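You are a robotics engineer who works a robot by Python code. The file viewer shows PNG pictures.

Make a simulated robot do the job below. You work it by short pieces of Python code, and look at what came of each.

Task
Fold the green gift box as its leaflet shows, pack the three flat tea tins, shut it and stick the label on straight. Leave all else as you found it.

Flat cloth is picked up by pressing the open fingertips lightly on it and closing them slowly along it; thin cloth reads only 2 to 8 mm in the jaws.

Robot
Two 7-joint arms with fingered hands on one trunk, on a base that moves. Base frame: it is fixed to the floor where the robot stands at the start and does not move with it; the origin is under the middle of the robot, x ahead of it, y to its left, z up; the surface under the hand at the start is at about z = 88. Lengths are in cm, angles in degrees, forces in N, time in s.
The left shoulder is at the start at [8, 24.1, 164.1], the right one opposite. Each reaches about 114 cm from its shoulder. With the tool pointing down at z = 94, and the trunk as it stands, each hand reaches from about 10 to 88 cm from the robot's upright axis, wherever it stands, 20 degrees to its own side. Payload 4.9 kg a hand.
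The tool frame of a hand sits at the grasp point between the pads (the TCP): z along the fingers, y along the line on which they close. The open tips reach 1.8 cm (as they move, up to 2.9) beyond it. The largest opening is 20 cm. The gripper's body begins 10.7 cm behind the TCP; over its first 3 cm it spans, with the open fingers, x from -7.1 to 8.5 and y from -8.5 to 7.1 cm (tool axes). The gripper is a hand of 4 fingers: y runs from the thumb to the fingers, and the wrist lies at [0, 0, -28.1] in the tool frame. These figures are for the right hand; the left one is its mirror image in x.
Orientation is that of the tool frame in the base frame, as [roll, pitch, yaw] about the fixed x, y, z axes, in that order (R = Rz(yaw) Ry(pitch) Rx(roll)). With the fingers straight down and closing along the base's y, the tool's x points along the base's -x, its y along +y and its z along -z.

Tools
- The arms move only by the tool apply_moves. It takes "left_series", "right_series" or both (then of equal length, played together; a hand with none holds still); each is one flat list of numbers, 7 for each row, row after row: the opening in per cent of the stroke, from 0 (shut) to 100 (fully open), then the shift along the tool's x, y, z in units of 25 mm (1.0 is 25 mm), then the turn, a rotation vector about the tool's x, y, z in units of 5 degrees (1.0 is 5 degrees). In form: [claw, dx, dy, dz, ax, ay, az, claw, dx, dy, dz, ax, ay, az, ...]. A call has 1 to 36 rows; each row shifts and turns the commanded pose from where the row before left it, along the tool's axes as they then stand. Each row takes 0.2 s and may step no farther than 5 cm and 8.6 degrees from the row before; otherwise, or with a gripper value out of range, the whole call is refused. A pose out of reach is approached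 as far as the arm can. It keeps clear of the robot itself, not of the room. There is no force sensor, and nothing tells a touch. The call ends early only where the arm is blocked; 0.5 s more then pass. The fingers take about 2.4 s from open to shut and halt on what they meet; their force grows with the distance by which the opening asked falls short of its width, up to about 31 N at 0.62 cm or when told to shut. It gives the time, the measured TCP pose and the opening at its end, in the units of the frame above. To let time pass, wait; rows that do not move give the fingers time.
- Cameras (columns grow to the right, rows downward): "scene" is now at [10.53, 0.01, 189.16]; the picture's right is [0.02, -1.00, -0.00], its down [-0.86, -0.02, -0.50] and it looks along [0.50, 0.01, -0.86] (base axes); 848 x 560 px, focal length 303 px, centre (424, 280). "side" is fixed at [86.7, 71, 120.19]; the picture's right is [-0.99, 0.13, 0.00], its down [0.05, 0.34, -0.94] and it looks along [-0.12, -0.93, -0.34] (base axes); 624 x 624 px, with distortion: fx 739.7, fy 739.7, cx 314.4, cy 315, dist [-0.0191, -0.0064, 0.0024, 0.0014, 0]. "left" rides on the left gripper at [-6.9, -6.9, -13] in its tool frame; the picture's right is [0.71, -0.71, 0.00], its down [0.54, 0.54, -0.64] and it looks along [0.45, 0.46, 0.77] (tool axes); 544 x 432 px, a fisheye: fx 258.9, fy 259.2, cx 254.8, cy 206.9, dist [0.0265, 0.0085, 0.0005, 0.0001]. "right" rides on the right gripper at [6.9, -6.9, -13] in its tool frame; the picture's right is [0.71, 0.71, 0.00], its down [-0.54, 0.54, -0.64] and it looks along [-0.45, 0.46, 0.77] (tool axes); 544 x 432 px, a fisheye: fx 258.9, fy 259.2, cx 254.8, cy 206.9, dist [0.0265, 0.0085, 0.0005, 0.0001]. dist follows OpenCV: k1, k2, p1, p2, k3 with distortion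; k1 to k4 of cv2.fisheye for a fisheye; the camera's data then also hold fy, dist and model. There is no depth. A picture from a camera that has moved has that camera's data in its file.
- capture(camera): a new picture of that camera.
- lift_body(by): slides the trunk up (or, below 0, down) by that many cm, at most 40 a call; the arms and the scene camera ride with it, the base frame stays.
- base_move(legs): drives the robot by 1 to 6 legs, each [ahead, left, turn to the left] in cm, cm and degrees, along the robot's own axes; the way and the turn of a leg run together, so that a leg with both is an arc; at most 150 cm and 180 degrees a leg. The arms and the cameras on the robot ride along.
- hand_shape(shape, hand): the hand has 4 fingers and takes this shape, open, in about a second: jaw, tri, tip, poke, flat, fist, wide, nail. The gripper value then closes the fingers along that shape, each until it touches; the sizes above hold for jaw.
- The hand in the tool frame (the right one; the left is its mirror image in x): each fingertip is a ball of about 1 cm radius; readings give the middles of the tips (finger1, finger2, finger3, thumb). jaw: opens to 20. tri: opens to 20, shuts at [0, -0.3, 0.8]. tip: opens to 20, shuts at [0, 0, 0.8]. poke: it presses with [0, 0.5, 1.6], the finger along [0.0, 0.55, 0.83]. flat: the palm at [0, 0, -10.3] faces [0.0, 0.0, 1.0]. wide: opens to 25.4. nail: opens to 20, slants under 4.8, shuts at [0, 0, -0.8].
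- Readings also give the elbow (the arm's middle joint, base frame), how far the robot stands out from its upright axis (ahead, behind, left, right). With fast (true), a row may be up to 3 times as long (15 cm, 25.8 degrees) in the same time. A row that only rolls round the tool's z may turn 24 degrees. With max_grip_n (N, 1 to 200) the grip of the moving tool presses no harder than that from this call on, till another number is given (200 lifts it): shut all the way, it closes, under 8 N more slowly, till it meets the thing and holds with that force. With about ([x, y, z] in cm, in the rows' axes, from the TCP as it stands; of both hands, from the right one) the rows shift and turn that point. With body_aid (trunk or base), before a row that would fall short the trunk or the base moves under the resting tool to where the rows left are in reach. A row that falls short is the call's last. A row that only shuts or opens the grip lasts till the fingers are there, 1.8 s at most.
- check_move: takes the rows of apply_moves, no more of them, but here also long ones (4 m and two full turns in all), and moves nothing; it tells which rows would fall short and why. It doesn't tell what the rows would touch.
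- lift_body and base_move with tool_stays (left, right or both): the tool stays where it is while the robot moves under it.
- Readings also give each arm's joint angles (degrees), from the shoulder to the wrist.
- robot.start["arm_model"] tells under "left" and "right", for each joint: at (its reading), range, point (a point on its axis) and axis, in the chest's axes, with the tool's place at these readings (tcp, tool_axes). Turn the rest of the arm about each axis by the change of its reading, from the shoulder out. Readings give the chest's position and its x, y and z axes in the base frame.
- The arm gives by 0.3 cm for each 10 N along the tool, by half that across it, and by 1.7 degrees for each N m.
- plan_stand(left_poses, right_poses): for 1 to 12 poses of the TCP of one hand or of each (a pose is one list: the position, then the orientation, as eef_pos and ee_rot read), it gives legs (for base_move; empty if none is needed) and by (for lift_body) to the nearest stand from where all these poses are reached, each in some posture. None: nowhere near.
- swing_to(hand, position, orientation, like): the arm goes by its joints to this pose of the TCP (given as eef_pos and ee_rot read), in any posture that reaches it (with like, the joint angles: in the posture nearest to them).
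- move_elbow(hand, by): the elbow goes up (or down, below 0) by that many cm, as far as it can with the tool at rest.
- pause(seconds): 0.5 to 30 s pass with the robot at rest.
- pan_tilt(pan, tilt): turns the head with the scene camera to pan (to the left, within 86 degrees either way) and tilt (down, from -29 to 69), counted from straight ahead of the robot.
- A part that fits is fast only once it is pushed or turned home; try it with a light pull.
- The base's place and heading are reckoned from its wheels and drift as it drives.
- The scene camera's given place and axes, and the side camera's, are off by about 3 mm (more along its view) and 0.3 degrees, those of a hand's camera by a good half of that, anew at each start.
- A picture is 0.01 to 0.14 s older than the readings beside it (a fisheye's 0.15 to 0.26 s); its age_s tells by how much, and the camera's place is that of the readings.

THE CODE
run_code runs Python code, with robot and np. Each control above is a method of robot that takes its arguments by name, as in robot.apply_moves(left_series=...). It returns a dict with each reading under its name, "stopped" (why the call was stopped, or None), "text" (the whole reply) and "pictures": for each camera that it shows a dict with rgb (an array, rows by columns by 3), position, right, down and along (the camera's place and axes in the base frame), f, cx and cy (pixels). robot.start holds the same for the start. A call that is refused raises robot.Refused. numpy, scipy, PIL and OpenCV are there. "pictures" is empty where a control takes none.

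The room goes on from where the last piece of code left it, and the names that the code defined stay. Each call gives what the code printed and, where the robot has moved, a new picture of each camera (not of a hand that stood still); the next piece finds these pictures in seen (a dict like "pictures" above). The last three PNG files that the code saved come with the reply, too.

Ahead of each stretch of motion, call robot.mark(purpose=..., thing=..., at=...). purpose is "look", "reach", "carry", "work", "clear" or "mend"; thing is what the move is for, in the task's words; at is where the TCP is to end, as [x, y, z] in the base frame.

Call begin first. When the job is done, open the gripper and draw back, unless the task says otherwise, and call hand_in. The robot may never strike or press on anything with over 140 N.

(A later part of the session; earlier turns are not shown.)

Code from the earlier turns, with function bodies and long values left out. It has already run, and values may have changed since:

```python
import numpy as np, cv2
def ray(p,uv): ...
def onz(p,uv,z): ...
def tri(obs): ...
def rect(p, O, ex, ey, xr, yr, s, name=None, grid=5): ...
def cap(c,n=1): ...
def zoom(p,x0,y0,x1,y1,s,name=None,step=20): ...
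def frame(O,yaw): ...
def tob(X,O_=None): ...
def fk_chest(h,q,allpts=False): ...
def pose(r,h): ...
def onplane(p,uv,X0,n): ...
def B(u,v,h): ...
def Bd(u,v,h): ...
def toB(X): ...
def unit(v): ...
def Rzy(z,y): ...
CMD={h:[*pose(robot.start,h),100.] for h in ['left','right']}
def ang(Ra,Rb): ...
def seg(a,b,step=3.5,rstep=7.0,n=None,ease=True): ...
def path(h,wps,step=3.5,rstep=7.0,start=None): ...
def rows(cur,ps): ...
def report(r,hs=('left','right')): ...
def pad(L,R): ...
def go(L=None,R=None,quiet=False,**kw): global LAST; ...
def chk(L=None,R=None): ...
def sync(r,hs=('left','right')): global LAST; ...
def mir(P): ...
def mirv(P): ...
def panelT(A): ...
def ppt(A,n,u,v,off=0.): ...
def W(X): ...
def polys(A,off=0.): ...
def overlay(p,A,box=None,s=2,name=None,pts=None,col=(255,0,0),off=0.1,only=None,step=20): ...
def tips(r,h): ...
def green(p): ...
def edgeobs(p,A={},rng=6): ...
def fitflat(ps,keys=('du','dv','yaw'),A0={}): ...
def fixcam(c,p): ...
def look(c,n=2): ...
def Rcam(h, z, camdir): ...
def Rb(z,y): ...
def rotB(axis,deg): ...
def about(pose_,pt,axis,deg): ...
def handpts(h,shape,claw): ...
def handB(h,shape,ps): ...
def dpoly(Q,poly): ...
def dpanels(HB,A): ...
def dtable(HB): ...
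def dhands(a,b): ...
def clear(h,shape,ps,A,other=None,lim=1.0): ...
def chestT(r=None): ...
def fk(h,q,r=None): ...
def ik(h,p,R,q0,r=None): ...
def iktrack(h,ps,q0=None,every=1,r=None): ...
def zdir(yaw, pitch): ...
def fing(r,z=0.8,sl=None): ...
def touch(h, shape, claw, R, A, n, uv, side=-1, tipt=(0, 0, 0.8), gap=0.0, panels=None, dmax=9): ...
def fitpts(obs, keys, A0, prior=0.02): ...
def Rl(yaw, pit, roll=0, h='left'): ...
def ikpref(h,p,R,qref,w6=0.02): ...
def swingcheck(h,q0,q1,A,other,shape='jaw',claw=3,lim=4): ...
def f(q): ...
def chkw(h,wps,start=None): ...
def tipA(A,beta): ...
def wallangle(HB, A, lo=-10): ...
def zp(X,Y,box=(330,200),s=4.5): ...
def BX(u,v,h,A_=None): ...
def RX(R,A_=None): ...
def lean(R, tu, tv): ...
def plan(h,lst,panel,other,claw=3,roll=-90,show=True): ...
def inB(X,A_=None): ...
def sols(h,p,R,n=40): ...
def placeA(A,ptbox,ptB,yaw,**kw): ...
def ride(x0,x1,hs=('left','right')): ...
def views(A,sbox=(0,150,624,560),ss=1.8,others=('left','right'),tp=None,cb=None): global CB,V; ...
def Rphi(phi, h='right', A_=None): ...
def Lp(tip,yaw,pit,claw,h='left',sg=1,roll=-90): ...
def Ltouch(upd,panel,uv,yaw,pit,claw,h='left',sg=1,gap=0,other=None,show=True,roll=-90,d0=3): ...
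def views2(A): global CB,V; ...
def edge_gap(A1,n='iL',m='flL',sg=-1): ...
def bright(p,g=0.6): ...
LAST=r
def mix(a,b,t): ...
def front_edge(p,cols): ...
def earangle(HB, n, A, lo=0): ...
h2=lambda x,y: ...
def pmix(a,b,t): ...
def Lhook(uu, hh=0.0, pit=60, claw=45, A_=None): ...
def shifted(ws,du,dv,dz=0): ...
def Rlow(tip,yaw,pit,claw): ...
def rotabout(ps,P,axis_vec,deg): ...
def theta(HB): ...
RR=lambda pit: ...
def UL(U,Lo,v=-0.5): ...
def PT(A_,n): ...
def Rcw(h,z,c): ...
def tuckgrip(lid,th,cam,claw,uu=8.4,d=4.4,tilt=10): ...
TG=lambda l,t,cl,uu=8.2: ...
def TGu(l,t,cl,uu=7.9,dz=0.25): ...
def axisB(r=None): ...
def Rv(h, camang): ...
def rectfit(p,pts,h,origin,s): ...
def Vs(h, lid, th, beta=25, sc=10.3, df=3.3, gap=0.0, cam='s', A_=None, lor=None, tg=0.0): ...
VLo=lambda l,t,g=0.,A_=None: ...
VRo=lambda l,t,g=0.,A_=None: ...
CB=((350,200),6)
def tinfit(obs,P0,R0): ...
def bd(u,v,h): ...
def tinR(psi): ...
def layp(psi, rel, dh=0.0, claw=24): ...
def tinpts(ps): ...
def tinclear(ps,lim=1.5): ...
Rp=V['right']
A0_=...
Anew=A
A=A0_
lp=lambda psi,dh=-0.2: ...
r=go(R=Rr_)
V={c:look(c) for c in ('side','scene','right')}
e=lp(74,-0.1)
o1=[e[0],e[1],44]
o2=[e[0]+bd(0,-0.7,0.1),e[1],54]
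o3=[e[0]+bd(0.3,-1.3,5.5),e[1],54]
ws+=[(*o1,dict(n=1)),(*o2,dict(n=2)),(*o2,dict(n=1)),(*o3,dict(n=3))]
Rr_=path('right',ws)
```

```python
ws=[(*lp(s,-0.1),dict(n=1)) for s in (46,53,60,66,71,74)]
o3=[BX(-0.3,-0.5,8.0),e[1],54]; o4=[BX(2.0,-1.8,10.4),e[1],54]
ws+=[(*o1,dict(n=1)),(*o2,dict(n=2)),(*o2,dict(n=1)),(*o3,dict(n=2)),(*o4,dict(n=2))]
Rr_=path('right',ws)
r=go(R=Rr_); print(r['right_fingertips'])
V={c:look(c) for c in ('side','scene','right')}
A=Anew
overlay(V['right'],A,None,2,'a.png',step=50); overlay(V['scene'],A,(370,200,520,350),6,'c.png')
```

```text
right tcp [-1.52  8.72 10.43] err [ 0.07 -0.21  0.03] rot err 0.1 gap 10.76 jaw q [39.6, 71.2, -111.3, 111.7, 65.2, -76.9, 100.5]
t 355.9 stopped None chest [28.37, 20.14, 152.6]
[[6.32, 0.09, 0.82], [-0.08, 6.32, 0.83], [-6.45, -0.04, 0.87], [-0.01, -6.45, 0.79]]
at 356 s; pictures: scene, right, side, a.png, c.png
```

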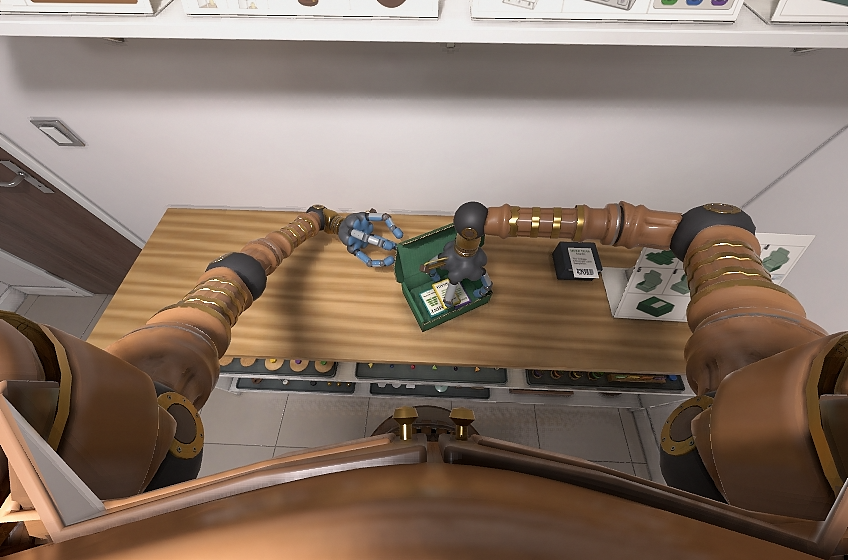

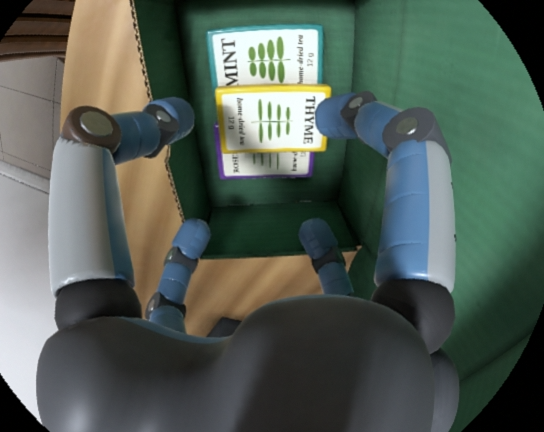

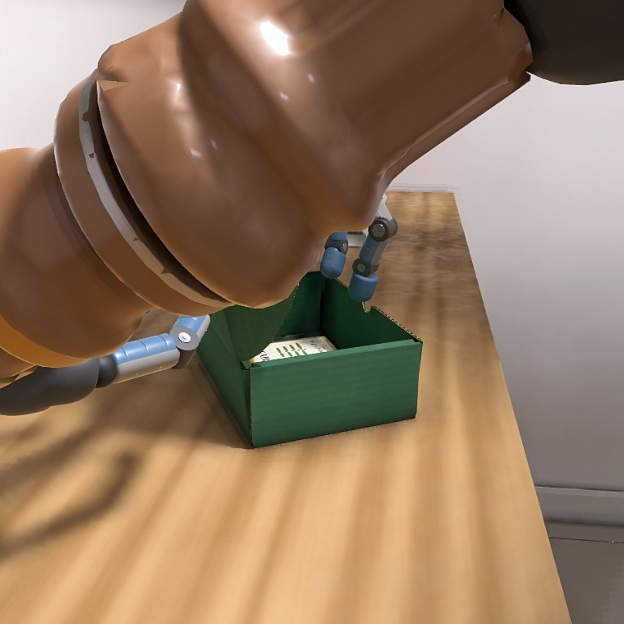

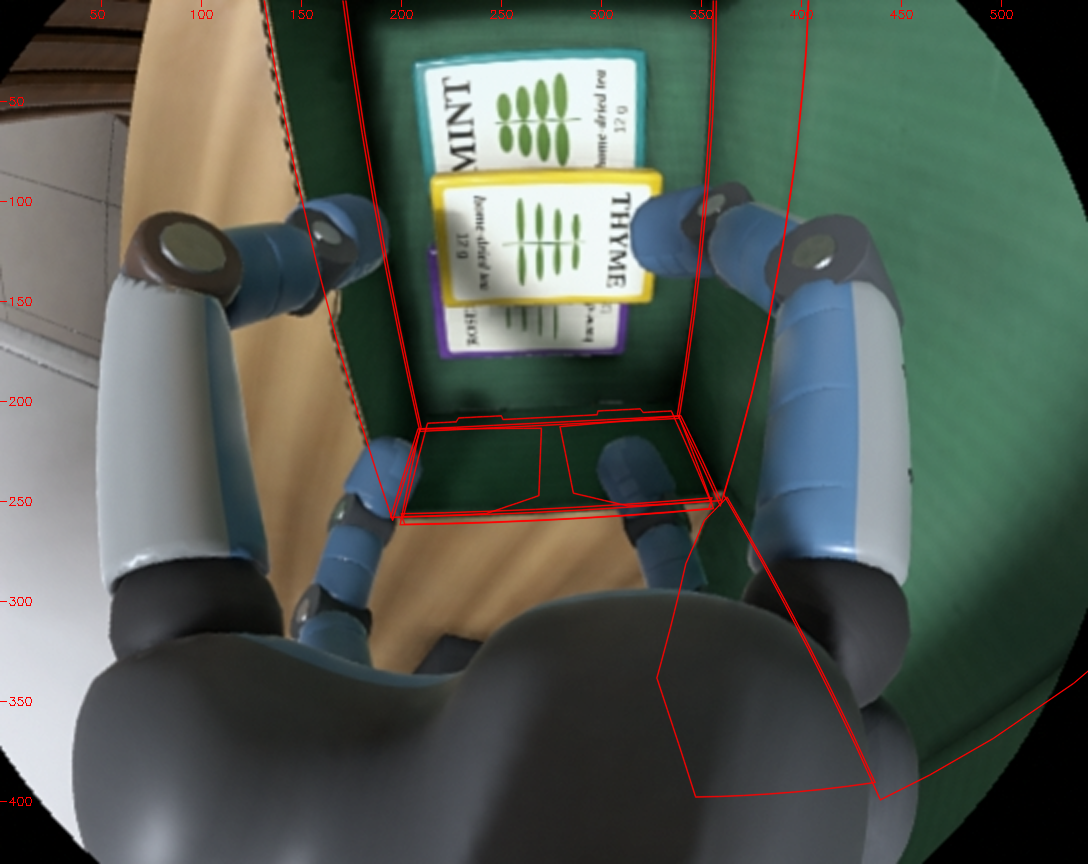

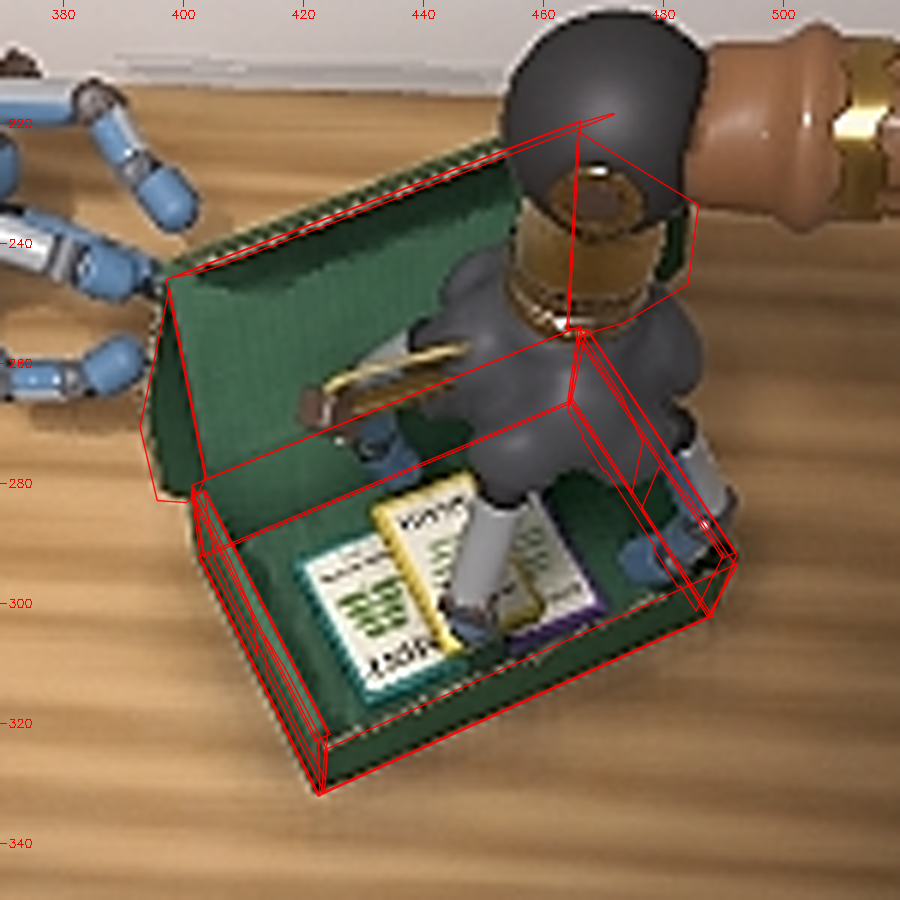

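```python
AT=dict(A,du=-7.3,dv=5.2,yaw=0.0,flL=56)
def mixA(a,b,t): return dict(a,**{k:a[k]+(b[k]-a[k])*t for k in ('du','dv','yaw')})
wp=lambda h,c,A_:[BX(11.4,-2.2,h,A_),RX(Rv('right',180),A_),c]
app=path('right',[[BX(7.5,-3.0,10.2),wp(9,30,A)[1],34],wp(9.6,22,A),wp(4.2,20,A)],step=2.5)
for w in app: print(inB(w[0]).round(1),round(w[2]),clear('right','jaw',w,A,None,1.5))
LB=handB('left','jaw',CMD['left'])
car=[wp(4.3,8,mixA(A,AT,t)) for t in np.linspace(0,1,9)[1:]]
for t in np.linspace(0,1,7): print(round(t,2),clear('left','jaw',CMD['left'],mixA(A,AT,t),None,3))
print(chkw('right',app+car)); print(iktrack('right',app+car))
for g in (1.5,2.5,3.5):
    l=VLo(-5,56,g,AT); print(g,toB(l[0]).round(1),round(l[2],1),ang(l[1],CMD['left'][1]))
```

```text
[ 3.9 -2.  10.3] 47 
[ 5.7 -2.5 10.3] 41  pR:1.4(f2d@21.7,1.0-) iR:1.4(f2d@18.0,1.0-)
[ 7.5 -3.  10.2] 34  feR:1.2(f3d@13.8,-16.9+) flR:1.3(f2p@17.6,21.8+) sR:1.1(f2d@21.1,0.1+) pR:0.8(f2d@20.4,0.1-) iR:0.8(f2d@18.1,0.1-)
[ 9.4 -2.6  9.9] 28  feR:0.8(f3d@14.6,-16.5-) flR:0.4(f2p@18.4,21.5+) sR:0.4(f2d@20.8,0.1-) pR:0.4(f2d@18.9,0.1-) iR:0.7(f2d@18.4,0.1+)
[11.4 -2.2  9.6] 22  feR:1.4(f3d@15.4,-16.1-) flR:0.8(f2p@19.3,21.1-) sR:1.0(f2d@20.5,0.1-) pR:1.0(f2d@17.4,0.1-) iR:1.1(thd@18.7,-4.5-)
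[11.4 -2.2  7.8] 21  feR:0.8(f3d@15.3,-14.3-) beR:1.2(f2d@19.7,14.1-) flR:0.8(f2p@19.4,21.4+) sR:0.5(f3d@18.7,-4.4-) pR:0.6(f2d@17.4,0.0+) iR:0.6(f1d@20.5,0.0-)
[11.4 -2.2  6. ] 21  front:1.3(thm@7.8,-15.5+) feR:0.7(f3d@15.3,-12.5-) beR:0.9(f2d@19.6,12.3-) flR:0.7(palm@17.9,24.9+) sR:0.5(f3d@16.9,-4.4-) pR:1.4(f2d@16.7,0.7+) iR:0.6(f1d@22.3,-0.0-)
[11.4 -2.2  4.2] 20  front:0.8(thm@7.2,-15.6+) feR:0.7(f3d@15.2,-10.8-) beR:0.8(f2d@19.6,10.5-) flR:0.5(palm@17.6,23.1+) sR:0.5(f2d@15.1,-0.1-) iR:0.6(thd@24.1,-4.3-)
0.0  lid:2.2(f3d@-12.8,28.6-) flL:2.2(f3d@-9.9,28.6-) tuck:2.7(f3d@-12.8,27.1-)
0.17  lid:1.9(f3d@-13.1,28.5-) flL:1.9(f3d@-10.5,28.5-) tuck:2.5(f3d@-13.1,27.5-)
0.33  lid:1.7(f3d@-13.3,28.4-) flL:1.7(f3d@-11.1,28.4-) tuck:2.5(f3d@-13.3,27.8+)
0.5  lid:1.6(f3d@-13.5,28.3-) flL:1.5(f3d@-11.7,28.3-) tuck:2.5(f3d@-13.5,28.2+)
0.67  lid:1.7(f3d@-13.7,28.2-) flL:1.4(f3d@-12.2,28.2-) tuck:2.6(f3d@-13.7,28.5+)
0.83  lid:1.9(f3d@-13.9,28.2+) flL:1.2(f2d@-13.0,23.0-) tuck:2.8(f3d@-13.9,28.8+)
1.0  lid:2.2(f3d@-14.2,28.1+) flL:1.0(f2d@-13.5,22.9-)
every row is in reach
(array([  51.,   63., -119.,  116.,   53.,  -79.,  122.]), np.float64(0.0))
1.5 [-21.6  16.1  17.5] 26.6 2.8998871049973527
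2.5 [-22.5  16.7  17.4] 26.6 2.8998871049973527
3.5 [-23.3  17.2  17.3] 26.6 2.8998871049973527
at 356 s; pictures: scene, side
```

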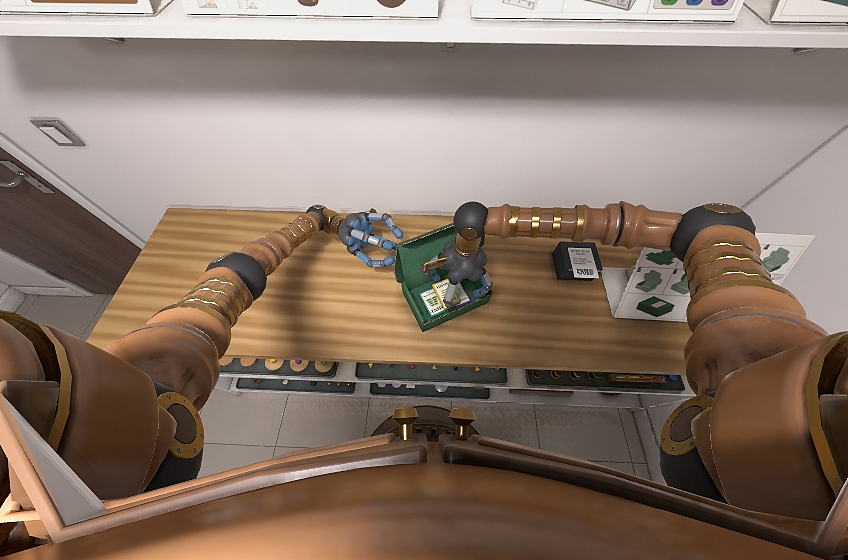

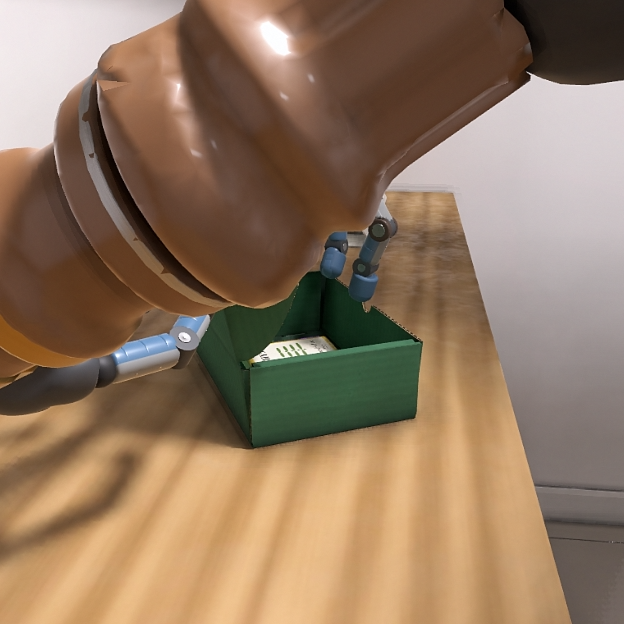

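```python
wp=lambda h,c,A_:[BX(11.4,-2.4,h,A_),RX(Rv('right',180),A_),c]
app=path('right',[[BX(7.0,-3.6,10.8),wp(9,30,A)[1],34],[BX(11.4,-3.0,10.3),wp(9,30,A)[1],23],wp(4.4,22,A)],step=2.5)
robot.mark(purpose='mend',thing='green gift box',at=list(map(float,wp(4.4,8,AT)[0])))
ws=app+path('right',[(*wp(4.4,8,A),dict(n=1))],start=app[-1])
r=go(R=ws,max_grip_n=12); print(r['right_fingertips'])
V={c:look(c) for c in ('scene','right')}
overlay(V['right'],A,None,2,'a.png',step=50)
```

```text
right tcp [ 7.01 12.34  4.32] err [-0.02 -0.   -0.08] rot err 0.3 gap 2.3 jaw q [45.7, 70.4, -116.7, 104.4, 62.5, -71.1, 86.7]
t 359.9 stopped None chest [28.4, 20.2, 152.69]
[[1.75, -0.15, 0.53], [-0.12, 1.61, 0.47], [-1.58, 0.14, 0.62], [0.02, -1.71, 0.59]]
at 360 s; pictures: scene, right, side, a.png
```

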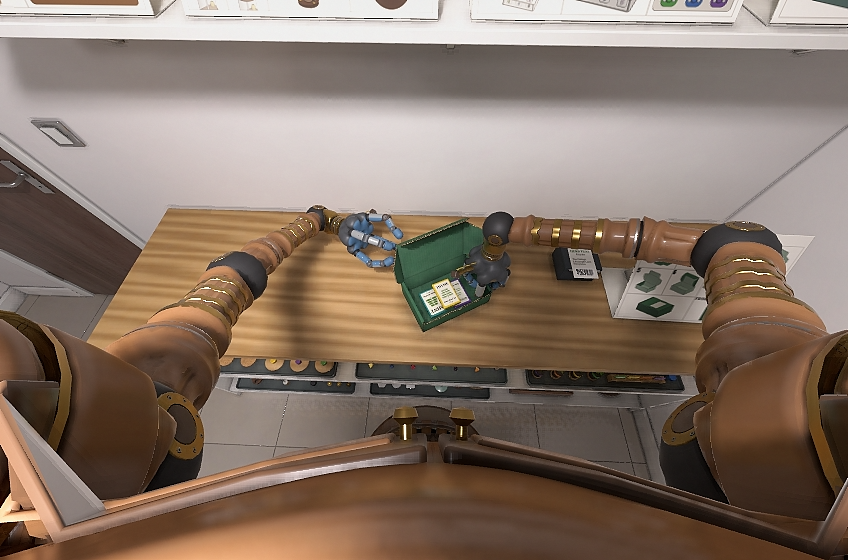

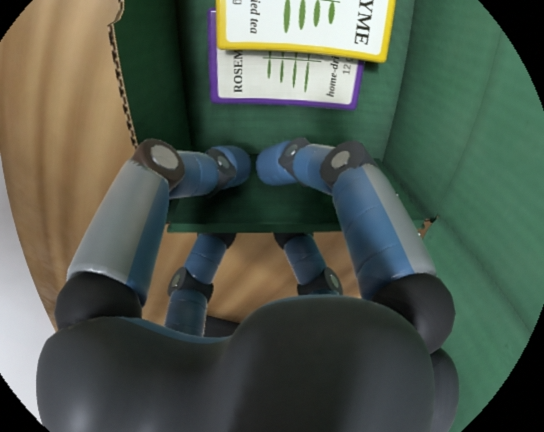

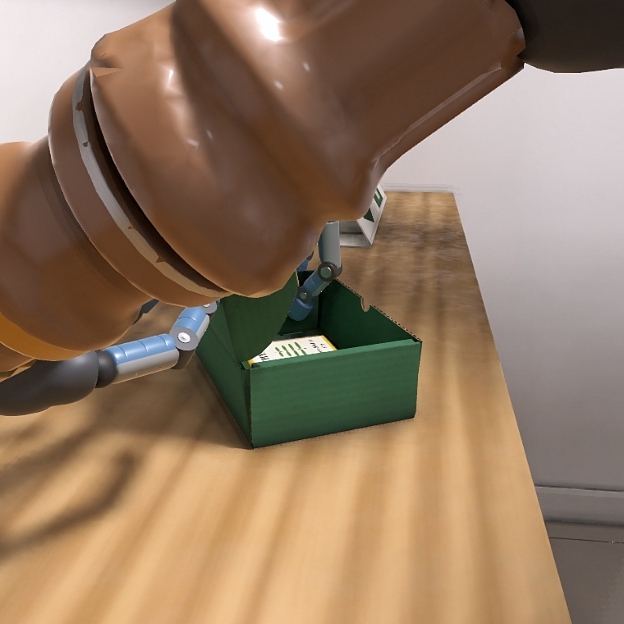

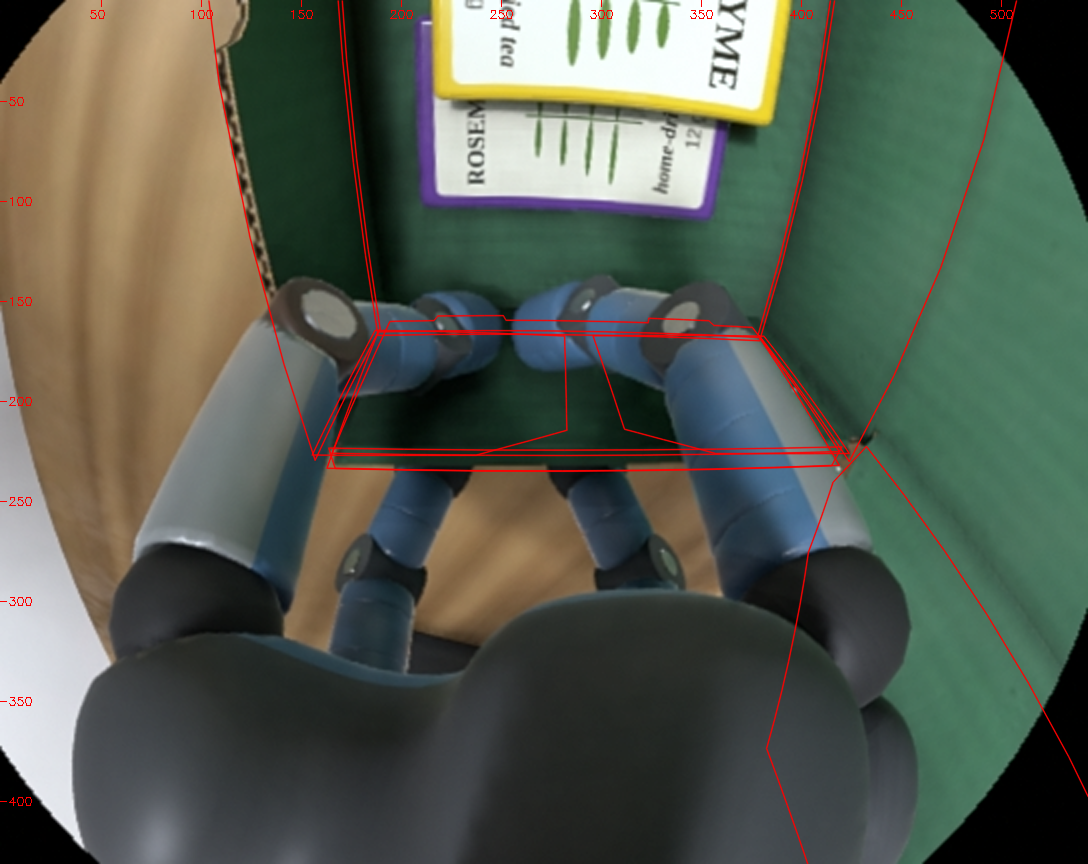

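```python
car=path('right',[(*wp(4.5,8,mixA(A,AT,t)),dict(n=1)) for t in (0.05,0.14,0.26,0.39,0.52,0.65,0.78,0.89,0.97,1.0)])
rel=path('right',[(*wp(4.45,22,AT),dict(n=1)),[BX(11.4,-2.7,10.2,AT),wp(9,30,AT)[1],22]],start=car[-1],step=2.5)
vr=VRo(-5,54,2.2,AT); print(inB(vr[0],AT).round(1),vr[2])
m=pmix(rel[-1],vr,0.4); m[0]=BX(17.5,-1.0,13.5,AT)
m2=pmix(rel[-1],vr,0.8); m2[0]=BX(19.0,7.0,16.5,AT)
out=path('right',[m,m2,vr],start=rel[-1],step=3,rstep=8)
for w in rel+out: print(inB(w[0],AT).round(1),round(w[2]),clear('right','jaw',w,AT,None,1.5))
print(chkw('right',(car+rel+out)[:36])); print(iktrack('right',car+rel+out),len(car+rel+out))
```

```text
[14.9 11.5 17.4] 26.57843199000144
[11.4 -2.4  4.5] 22  front:0.6(thm@7.4,-14.9+) feR:0.8(f3d@14.9,-11.0-) beR:1.0(f2d@19.6,10.8-) flR:0.6(palm@17.8,23.3+) sR:0.6(f2d@15.4,-0.1-) iR:0.7(f1d@23.8,-0.1-)
[11.4 -2.5  6.4] 22  front:1.1(thm@7.7,-15.9+) feR:0.8(f3d@14.9,-12.9-) beR:1.1(f2d@19.8,12.7-) flR:0.9(palm@18.1,25.2+) sR:0.6(f2d@17.3,-0.2-) pR:1.3(f2d@17.0,0.1+) iR:0.7(f1d@21.9,-0.2-)
[11.4 -2.6  8.3] 22  feR:0.9(f3d@14.9,-14.9-) flR:1.2(f2p@19.6,20.8+) sR:0.6(f3d@19.2,-4.9-) pR:0.6(f3d@17.4,-4.9-) iR:0.7(f1d@20.0,-0.3-)
[11.4 -2.7 10.2] 22  flR:1.2(f2p@19.8,21.6+) sR:1.4(f2d@21.1,-0.4-) pR:1.4(f2d@17.4,-0.4-) iR:1.5(f1d@18.1,-0.4-)
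[12.6 -2.4 10.9] 22  flR:1.2(palm@19.7,29.4+)
[13.8 -2.  11.5] 23  flR:1.4(palm@19.3,30.1+)
[15.1 -1.7 12.2] 23  flR:0.4(f1p@17.9,27.6+)
[16.3 -1.3 12.8] 23  flR:-0.5(f1p@17.9,26.5+)
[17.5 -1.  13.5] 24  flR:0.0(f1m@18.3,25.5-)
[17.8  0.6 14.1] 24  flR:-0.4(f1d@18.0,23.0-)
[18.1  2.2 14.7] 25  flR:-0.3(f1d@17.6,22.6-)
[18.4  3.8 15.3] 25  flR:0.8(f1d@16.6,23.7-)
[18.7  5.4 15.9] 25 
[19.   7.  16.5] 26 
[17.6  8.5 16.8] 26 
[16.3 10.  17.1] 26 
[14.9 11.5 17.4] 27 
every row is in reach
(array([  38.,   49.,  -80.,   37.,  140., -110.,   26.]), np.float64(0.0)) 27
at 360 s; pictures: scene, side
```

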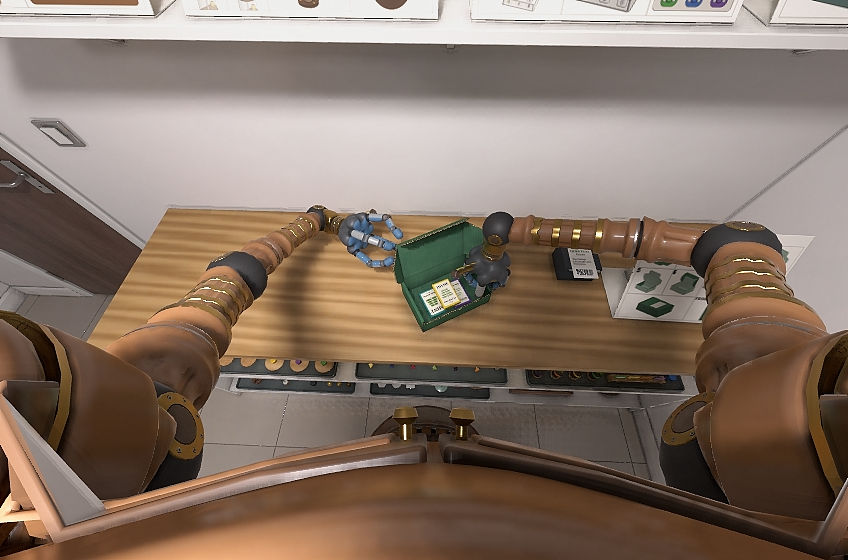

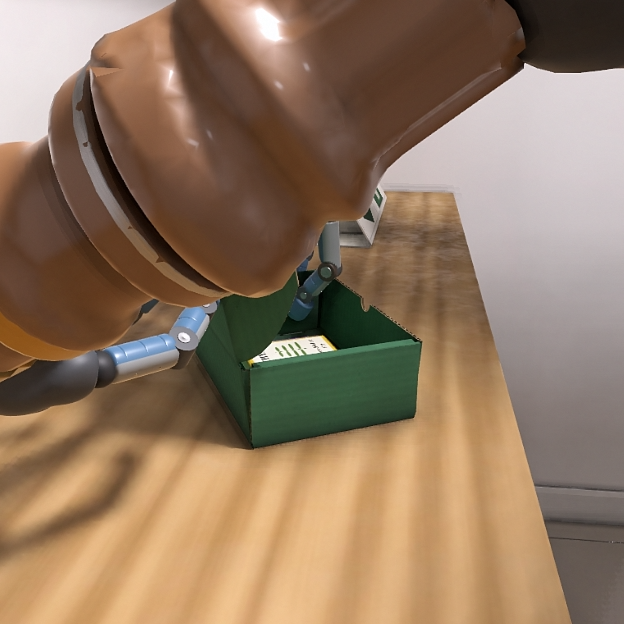

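```python
m=pmix(rel[-1],vr,0.35); m[0]=BX(19.0,-3.0,12.5,AT)
m2=pmix(rel[-1],vr,0.7); m2[0]=BX(20.8,4.0,15.5,AT)
m3=pmix(rel[-1],vr,0.92); m3[0]=BX(18.5,9.5,17.0,AT)
out=path('right',[m,m2,m3,vr],start=rel[-1],step=3,rstep=8)
ds=[dpanels(handB('right','jaw',w),AT)['flR'][0] for w in out]; print(np.round(ds,1))
if min(ds)>1.1:
    r=go(R=car)
    robot.mark(purpose='reach',thing='lid flaps of the green gift box',at=list(map(float,vr[0])))
    r=go(R=rel+out)
    A=dict(AT); views2(A)
```

```text
[1.4 1.7 1.3 1.  2.  1.9 1.7 1.7 2.1 2.9 3.4 3.1 3.3 2.6 1.9]
at 360 s; pictures: none, as the robot has not moved
```

```python
m[0]=BX(19.0,-3.8,12.3,AT)
out=path('right',[m,m2,m3,vr],start=rel[-1],step=3,rstep=8)
ds=[dpanels(handB('right','jaw',w),AT)['flR'][0] for w in out]; print(np.round(ds,1))
if min(ds)>1.1:
    r=go(R=car)
    robot.mark(purpose='reach',thing='lid flaps of the green gift box',at=list(map(float,vr[0])))
    r=go(R=rel+out)
    A=dict(AT); views2(A)
```

```text
[1.5 1.8 1.7 1.6 2.6 2.3 1.9 1.8 2.1 2.9 3.4 3.1 3.3 2.6 1.9]
right tcp [3.97 2.68 4.39] err [-0.13 -0.12 -0.11] rot err 0.1 gap 2.27 jaw q [50.8, 63.7, -119.1, 116.9, 52.5, -79.1, 122.8]
t 362.4 stopped None chest [28.38, 20.28, 152.5]
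right tcp [ 7.51 16.71 17.08] err [-0.13  0.03 -0.3 ] rot err 0.3 gap 5.28 jaw q [40.7, 49.5, -83.2, 41.0, 141.8, -107.8, 26.7]
t 367.5 stopped None chest [28.43, 20.24, 152.6]
scene crop ((360, 230), 6)
at 368 s; pictures: scene, right, side, a.png, b.png, c.png
```

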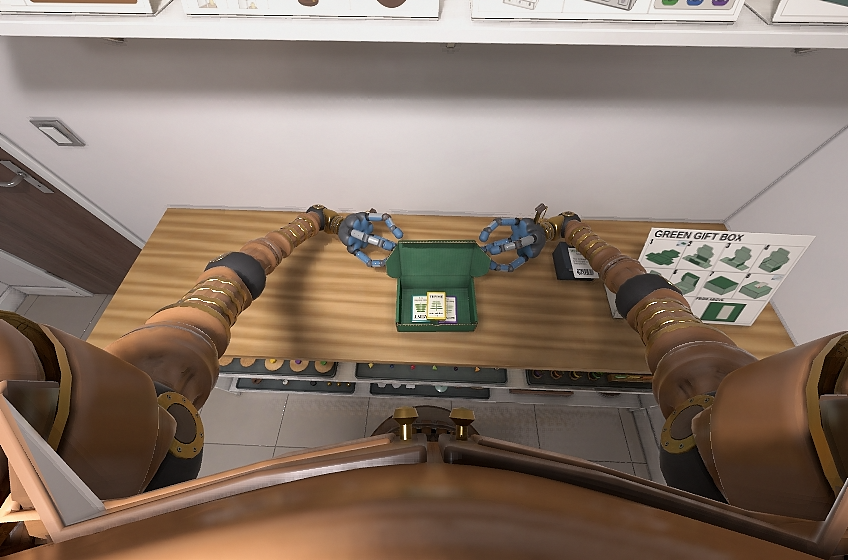

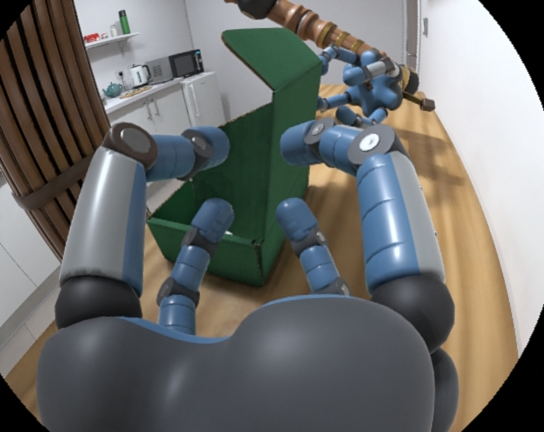

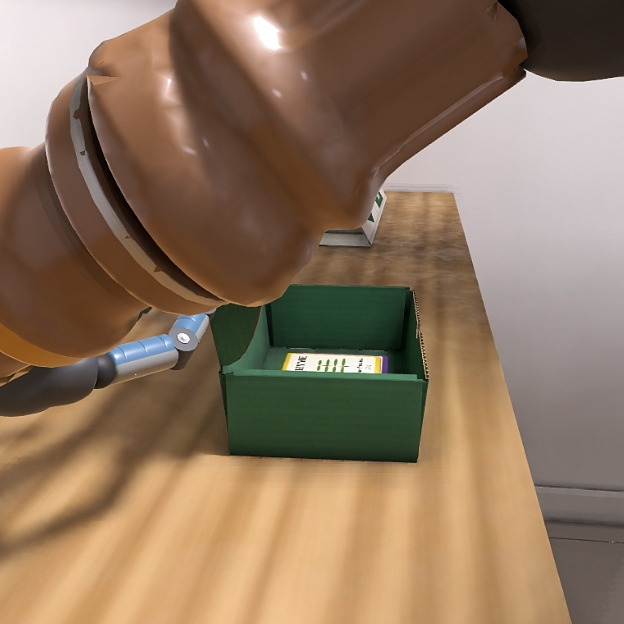

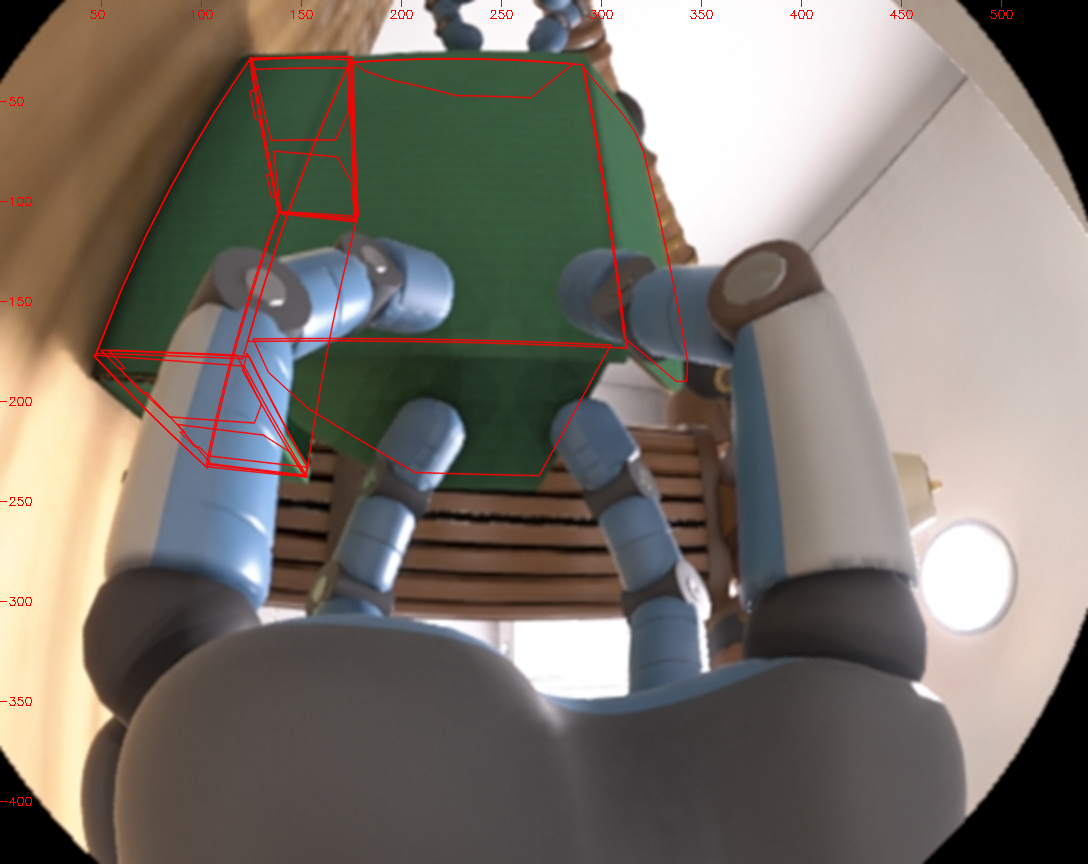

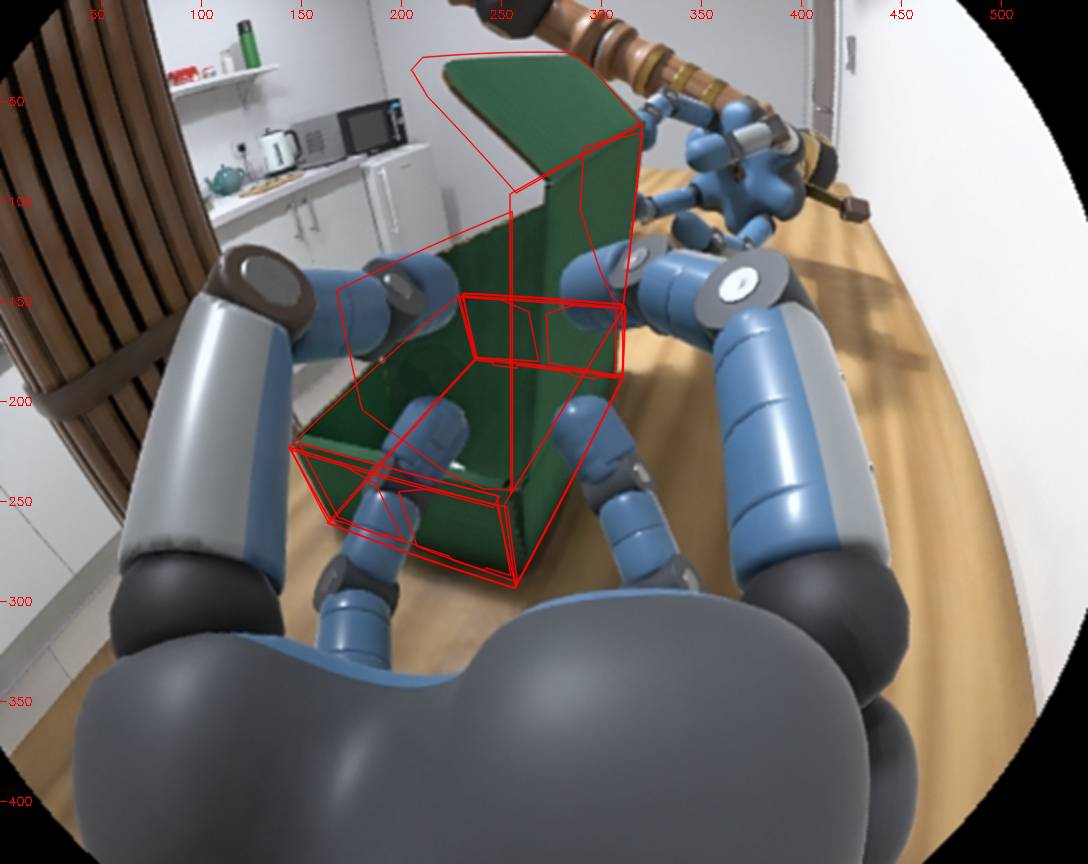

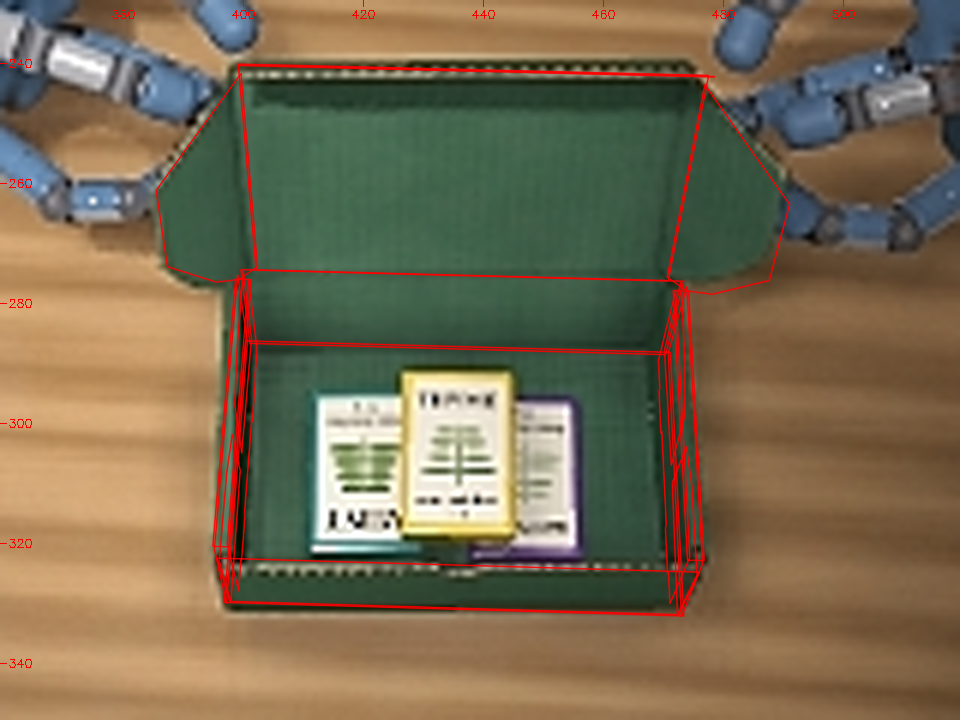

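```python
S,Lp,Rp=V['scene'],V['left'],V['right']
obs=[(Rp,'lid',(10.8,30.05),h2(548,180)),(Rp,'lid',(-10.8,30.05),h2(643,126)),(Rp,'base',(11.85,7.7),h2(522,577)),(Rp,'sR',(19.2,-7.7),h2(296,439)),(Rp,'base',(-11.85,7.7),h2(617,375)),(Rp,'tuck',(9.8,36.2),h2(443,72)),
 (Lp,'lid',(-10.8,30.05),h2(625,364)),(Lp,'lid',(10.8,30.05),h2(590,58)),(Lp,'base',(11.85,7.7),h2(248,53)),(Lp,'base',(-11.85,7.7),h2(93,377)),(Lp,'flL',(-17.2,27.1),h2(545,490)),
 (S,'base',(-11.85,-7.7),zp(224,612,*CB)),(S,'base',(11.85,-7.7),zp(682,610,*CB)),(S,'flR',(17.2,27.1),zp(788,195,*CB)),(S,'flR',(17.2,21.6),zp(768,275,*CB)),(S,'flL',(-17.2,27.1),zp(152,197,*CB)),(S,'flL',(-17.2,21.6),zp(163,272,*CB))]
A=fitpts(obs,['du','dv','yaw','lid','flL','flR','tuck'],A); print(A)
overlay(Lp,A,None,2,'a.png',step=50); overlay(Rp,A,None,2,'b.png',step=50)
for h in ('left','right'): print(h,inB(tips(LAST,h)).round(2))
```

```text
resid [-0.6  4.4  1.8 -1.9  1.2  0.9 -1.3  3.4  0.7 -2.3 -1.8 -1.3  0.9  0.6
 -2.1 -0.8 -2.1  2.3 -0.6  0.8 -2.4 -1.1 -0.9  0.1 -0.7 -0.  -1.7 -2.5
 -1.4 -2.4 -1.6 -1.  -1.4 -0.1]
{'du': -7.83, 'dv': 5.08, 'yaw': 2.17, 'front': 86.23, 'back': 86.64, 'lid': -7.56, 'beL': 90, 'feL': 90, 'sL': 90, 'pL': 90, 'tuck': 51.02, 'flR': 51.56, 'iL': 90, 'flL': 58.41, 'sR': 90, 'pR': 90, 'iR': 90, 'feR': 90, 'beR': 90}
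left [[-10.85  13.6   14.56]
 [-13.21   9.27  15.52]
 [-13.17  10.16  20.55]
 [-10.71  14.55  19.55]]
right [[14.08 13.42 19.29]
 [14.1  12.61 14.23]
 [16.03  8.01 14.93]
 [15.95  8.74 19.96]]
at 368 s; pictures: a.png, b.png
```

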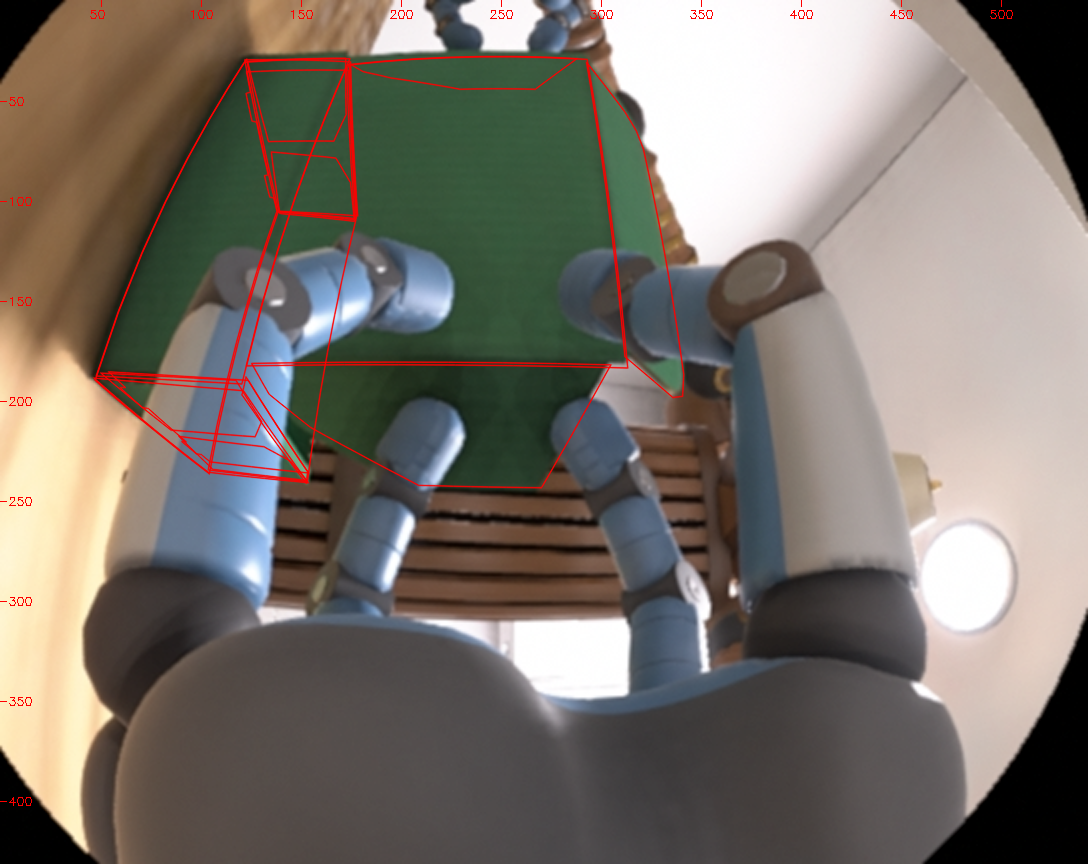

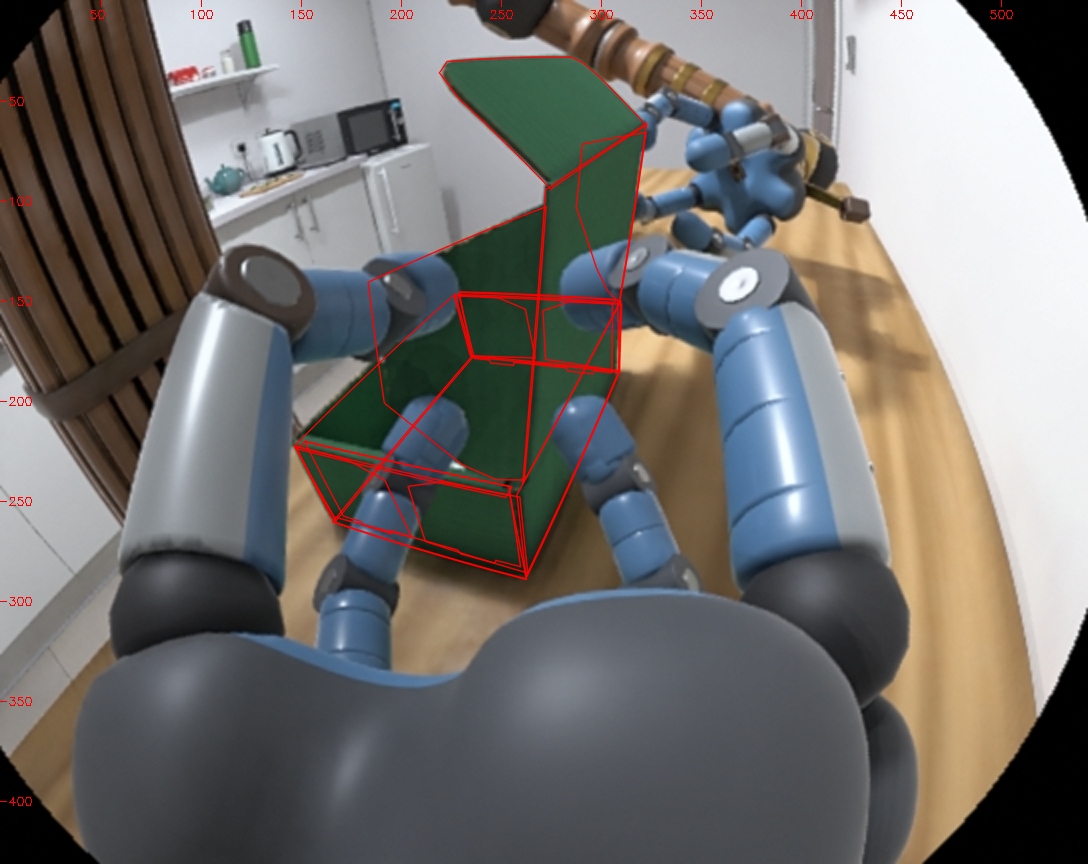

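```python
l0=A['lid']; ts=np.linspace(0,1,8)[1:]
Ls=path('left',[(*VLo(l0,A['flL'],0.2),dict(n=2))]+[(*VLo(l0+3*t,A['flL']+(100-A['flL'])*t),dict(n=1)) for t in ts])
Rs=path('right',[(*VRo(l0,A['flR'],0.2),dict(n=2))]+[(*VRo(l0+3*t,A['flR']+(100-A['flR'])*t),dict(n=1)) for t in ts])
lids=np.linspace(l0+3,64,13)[1:]
Ld=[VLo(l,100) for l in lids]; Rd=[VRo(l,100) for l in lids]
for l,a,b in zip(lids,Ld,Rd):
    A_=dict(A,lid=l,flL=100,flR=100)
    print(round(l),inB(b[0]).round(1),'L',clear('left','jaw',a,A_,None,0.9),'\n        R',clear('right','jaw',b,A_,handB('left','jaw',a),0.9))
print(chkw('left',Ls+Ld),chkw('right',Rs+Rd)); print(iktrack('left',Ls+Ld),iktrack('right',Rs+Rd))
```

```text
1 [10.8  7.8 17.8] L  lid:0.0(thd@-9.0,27.9-) flL:-0.3(f2d@-14.1,22.8-) 
        R  lid:0.0(f1d@9.0,27.9-) flR:-0.3(thd@14.1,27.9-) hands:15.8(f1d/thd)
7 [10.8  6.8 17.7] L  lid:0.0(f1d@-9.0,22.8-) flL:-0.3(f3d@-14.1,27.9-) 
        R  lid:0.0(f1d@9.0,27.9-) flR:-0.2(f3d@14.1,22.8-) hands:15.8(f2d/f1d)
13 [10.8  5.8 17.5] L  lid:0.1(thd@-9.0,27.9-) flL:-0.2(f2d@-14.1,22.8-) 
        R  lid:0.1(f2d@9.0,22.8-) flR:-0.3(thd@14.1,27.9-) hands:15.8(f1d/thd)
18 [10.8  4.8 17.2] L  lid:0.0(thd@-9.0,27.9-) flL:-0.3(f2d@-14.1,22.8-) 
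        R  lid:0.0(f1d@9.0,27.9-) flR:-0.2(f3d@14.1,22.8-) hands:15.8(f2d/f1d)
24 [10.8  3.8 16.8] L  lid:0.1(f1d@-9.0,22.8-) flL:-0.3(f2d@-14.1,22.8-) 
        R  lid:0.1(f2d@9.0,22.8-) flR:-0.2(thd@14.1,27.9-) hands:15.8(f2d/f1d)
30 [10.8  2.9 16.4] L  lid:0.1(f1d@-9.0,22.8-) flL:-0.2(f2d@-14.1,22.8-) 
        R  lid:0.1(f2d@9.0,22.8-) flR:-0.3(thd@14.1,27.9-) hands:15.8(f1d/thd)
35 [10.8  2.  15.8] L  lid:0.0(thd@-9.0,27.9-) flL:-0.2(f2d@-14.1,22.8-) 
        R  lid:0.0(f1d@9.0,27.9-) flR:-0.3(thd@14.1,27.9-) hands:15.8(f1d/thd)
41 [10.8  1.2 15.1] L  lid:0.0(f1d@-9.0,22.8-) flL:-0.3(f2d@-14.1,22.8-) 
        R  lid:0.0(f1d@9.0,27.9-) flR:-0.2(f3d@14.1,22.8-) hands:15.8(f2d/f1d)
47 [10.8  0.5 14.4] L  lid:0.0(thd@-9.0,27.9-) flL:-0.3(f2d@-14.1,22.8-) 
        R  lid:0.0(f1d@9.0,27.9-) flR:-0.2(f3d@14.1,22.8-) hands:15.8(f2d/f1d)
53 [10.8 -0.1 13.6] L  lid:0.0(f1d@-9.0,22.8-) flL:-0.3(f3d@-14.1,27.9-) sL:0.8(f2d@-21.1,0.5-) pL:0.8(f2d@-18.3,0.5-) 
        R  lid:0.0(f1d@9.0,27.9-) flR:-0.2(f3d@14.1,22.8-) sR:0.8(f3d@21.1,0.5-) pR:0.8(f3d@18.3,0.5-) hands:15.8(f2d/f1d)
58 [10.8 -0.7 12.8] L  lid:0.1(f1d@-9.0,22.8-) flL:-0.3(f3d@-14.1,27.9-) sL:0.1(f2d@-20.6,0.1-) pL:0.1(f2d@-19.1,0.1-) iL:0.4(f2d@-18.6,0.1+) 
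        R  lid:0.1(f2d@9.0,22.8-) flR:-0.3(thd@14.1,27.9-) sR:0.1(f3d@20.6,0.1-) pR:0.1(f3d@19.1,0.1-) iR:0.4(f3d@18.6,0.1+) hands:15.8(f1d/thd)
64 [10.8 -1.2 11.9] L  beL:0.9(f2d@-19.4,14.9-) lid:0.0(thd@-9.0,27.9-) flL:-0.2(f2d@-14.1,22.8-) sL:-0.7(f2d@-19.8,0.0-) pL:-0.7(f2d@-19.1,0.0-) iL:-0.4(f2d@-19.2,-0.3+) 
        R  beR:0.9(f3d@19.4,14.9-) lid:0.0(f1d@9.0,27.9-) flR:-0.2(f3d@14.1,22.8-) sR:-0.7(f3d@19.8,0.0-) pR:-0.7(f3d@19.1,0.0-) iR:-0.4(f3d@19.2,-0.3+) hands:15.8(f1d/thd)
every row is in reach every row is in reach
(array([  77.,   42., -107.,   95.,  -71.,   71., -103.]), np.float64(0.0)) (array([ 80.,  37., -99.,  92., 105., -84., -15.]), np.float64(0.0))
at 368 s; pictures: scene, side
```

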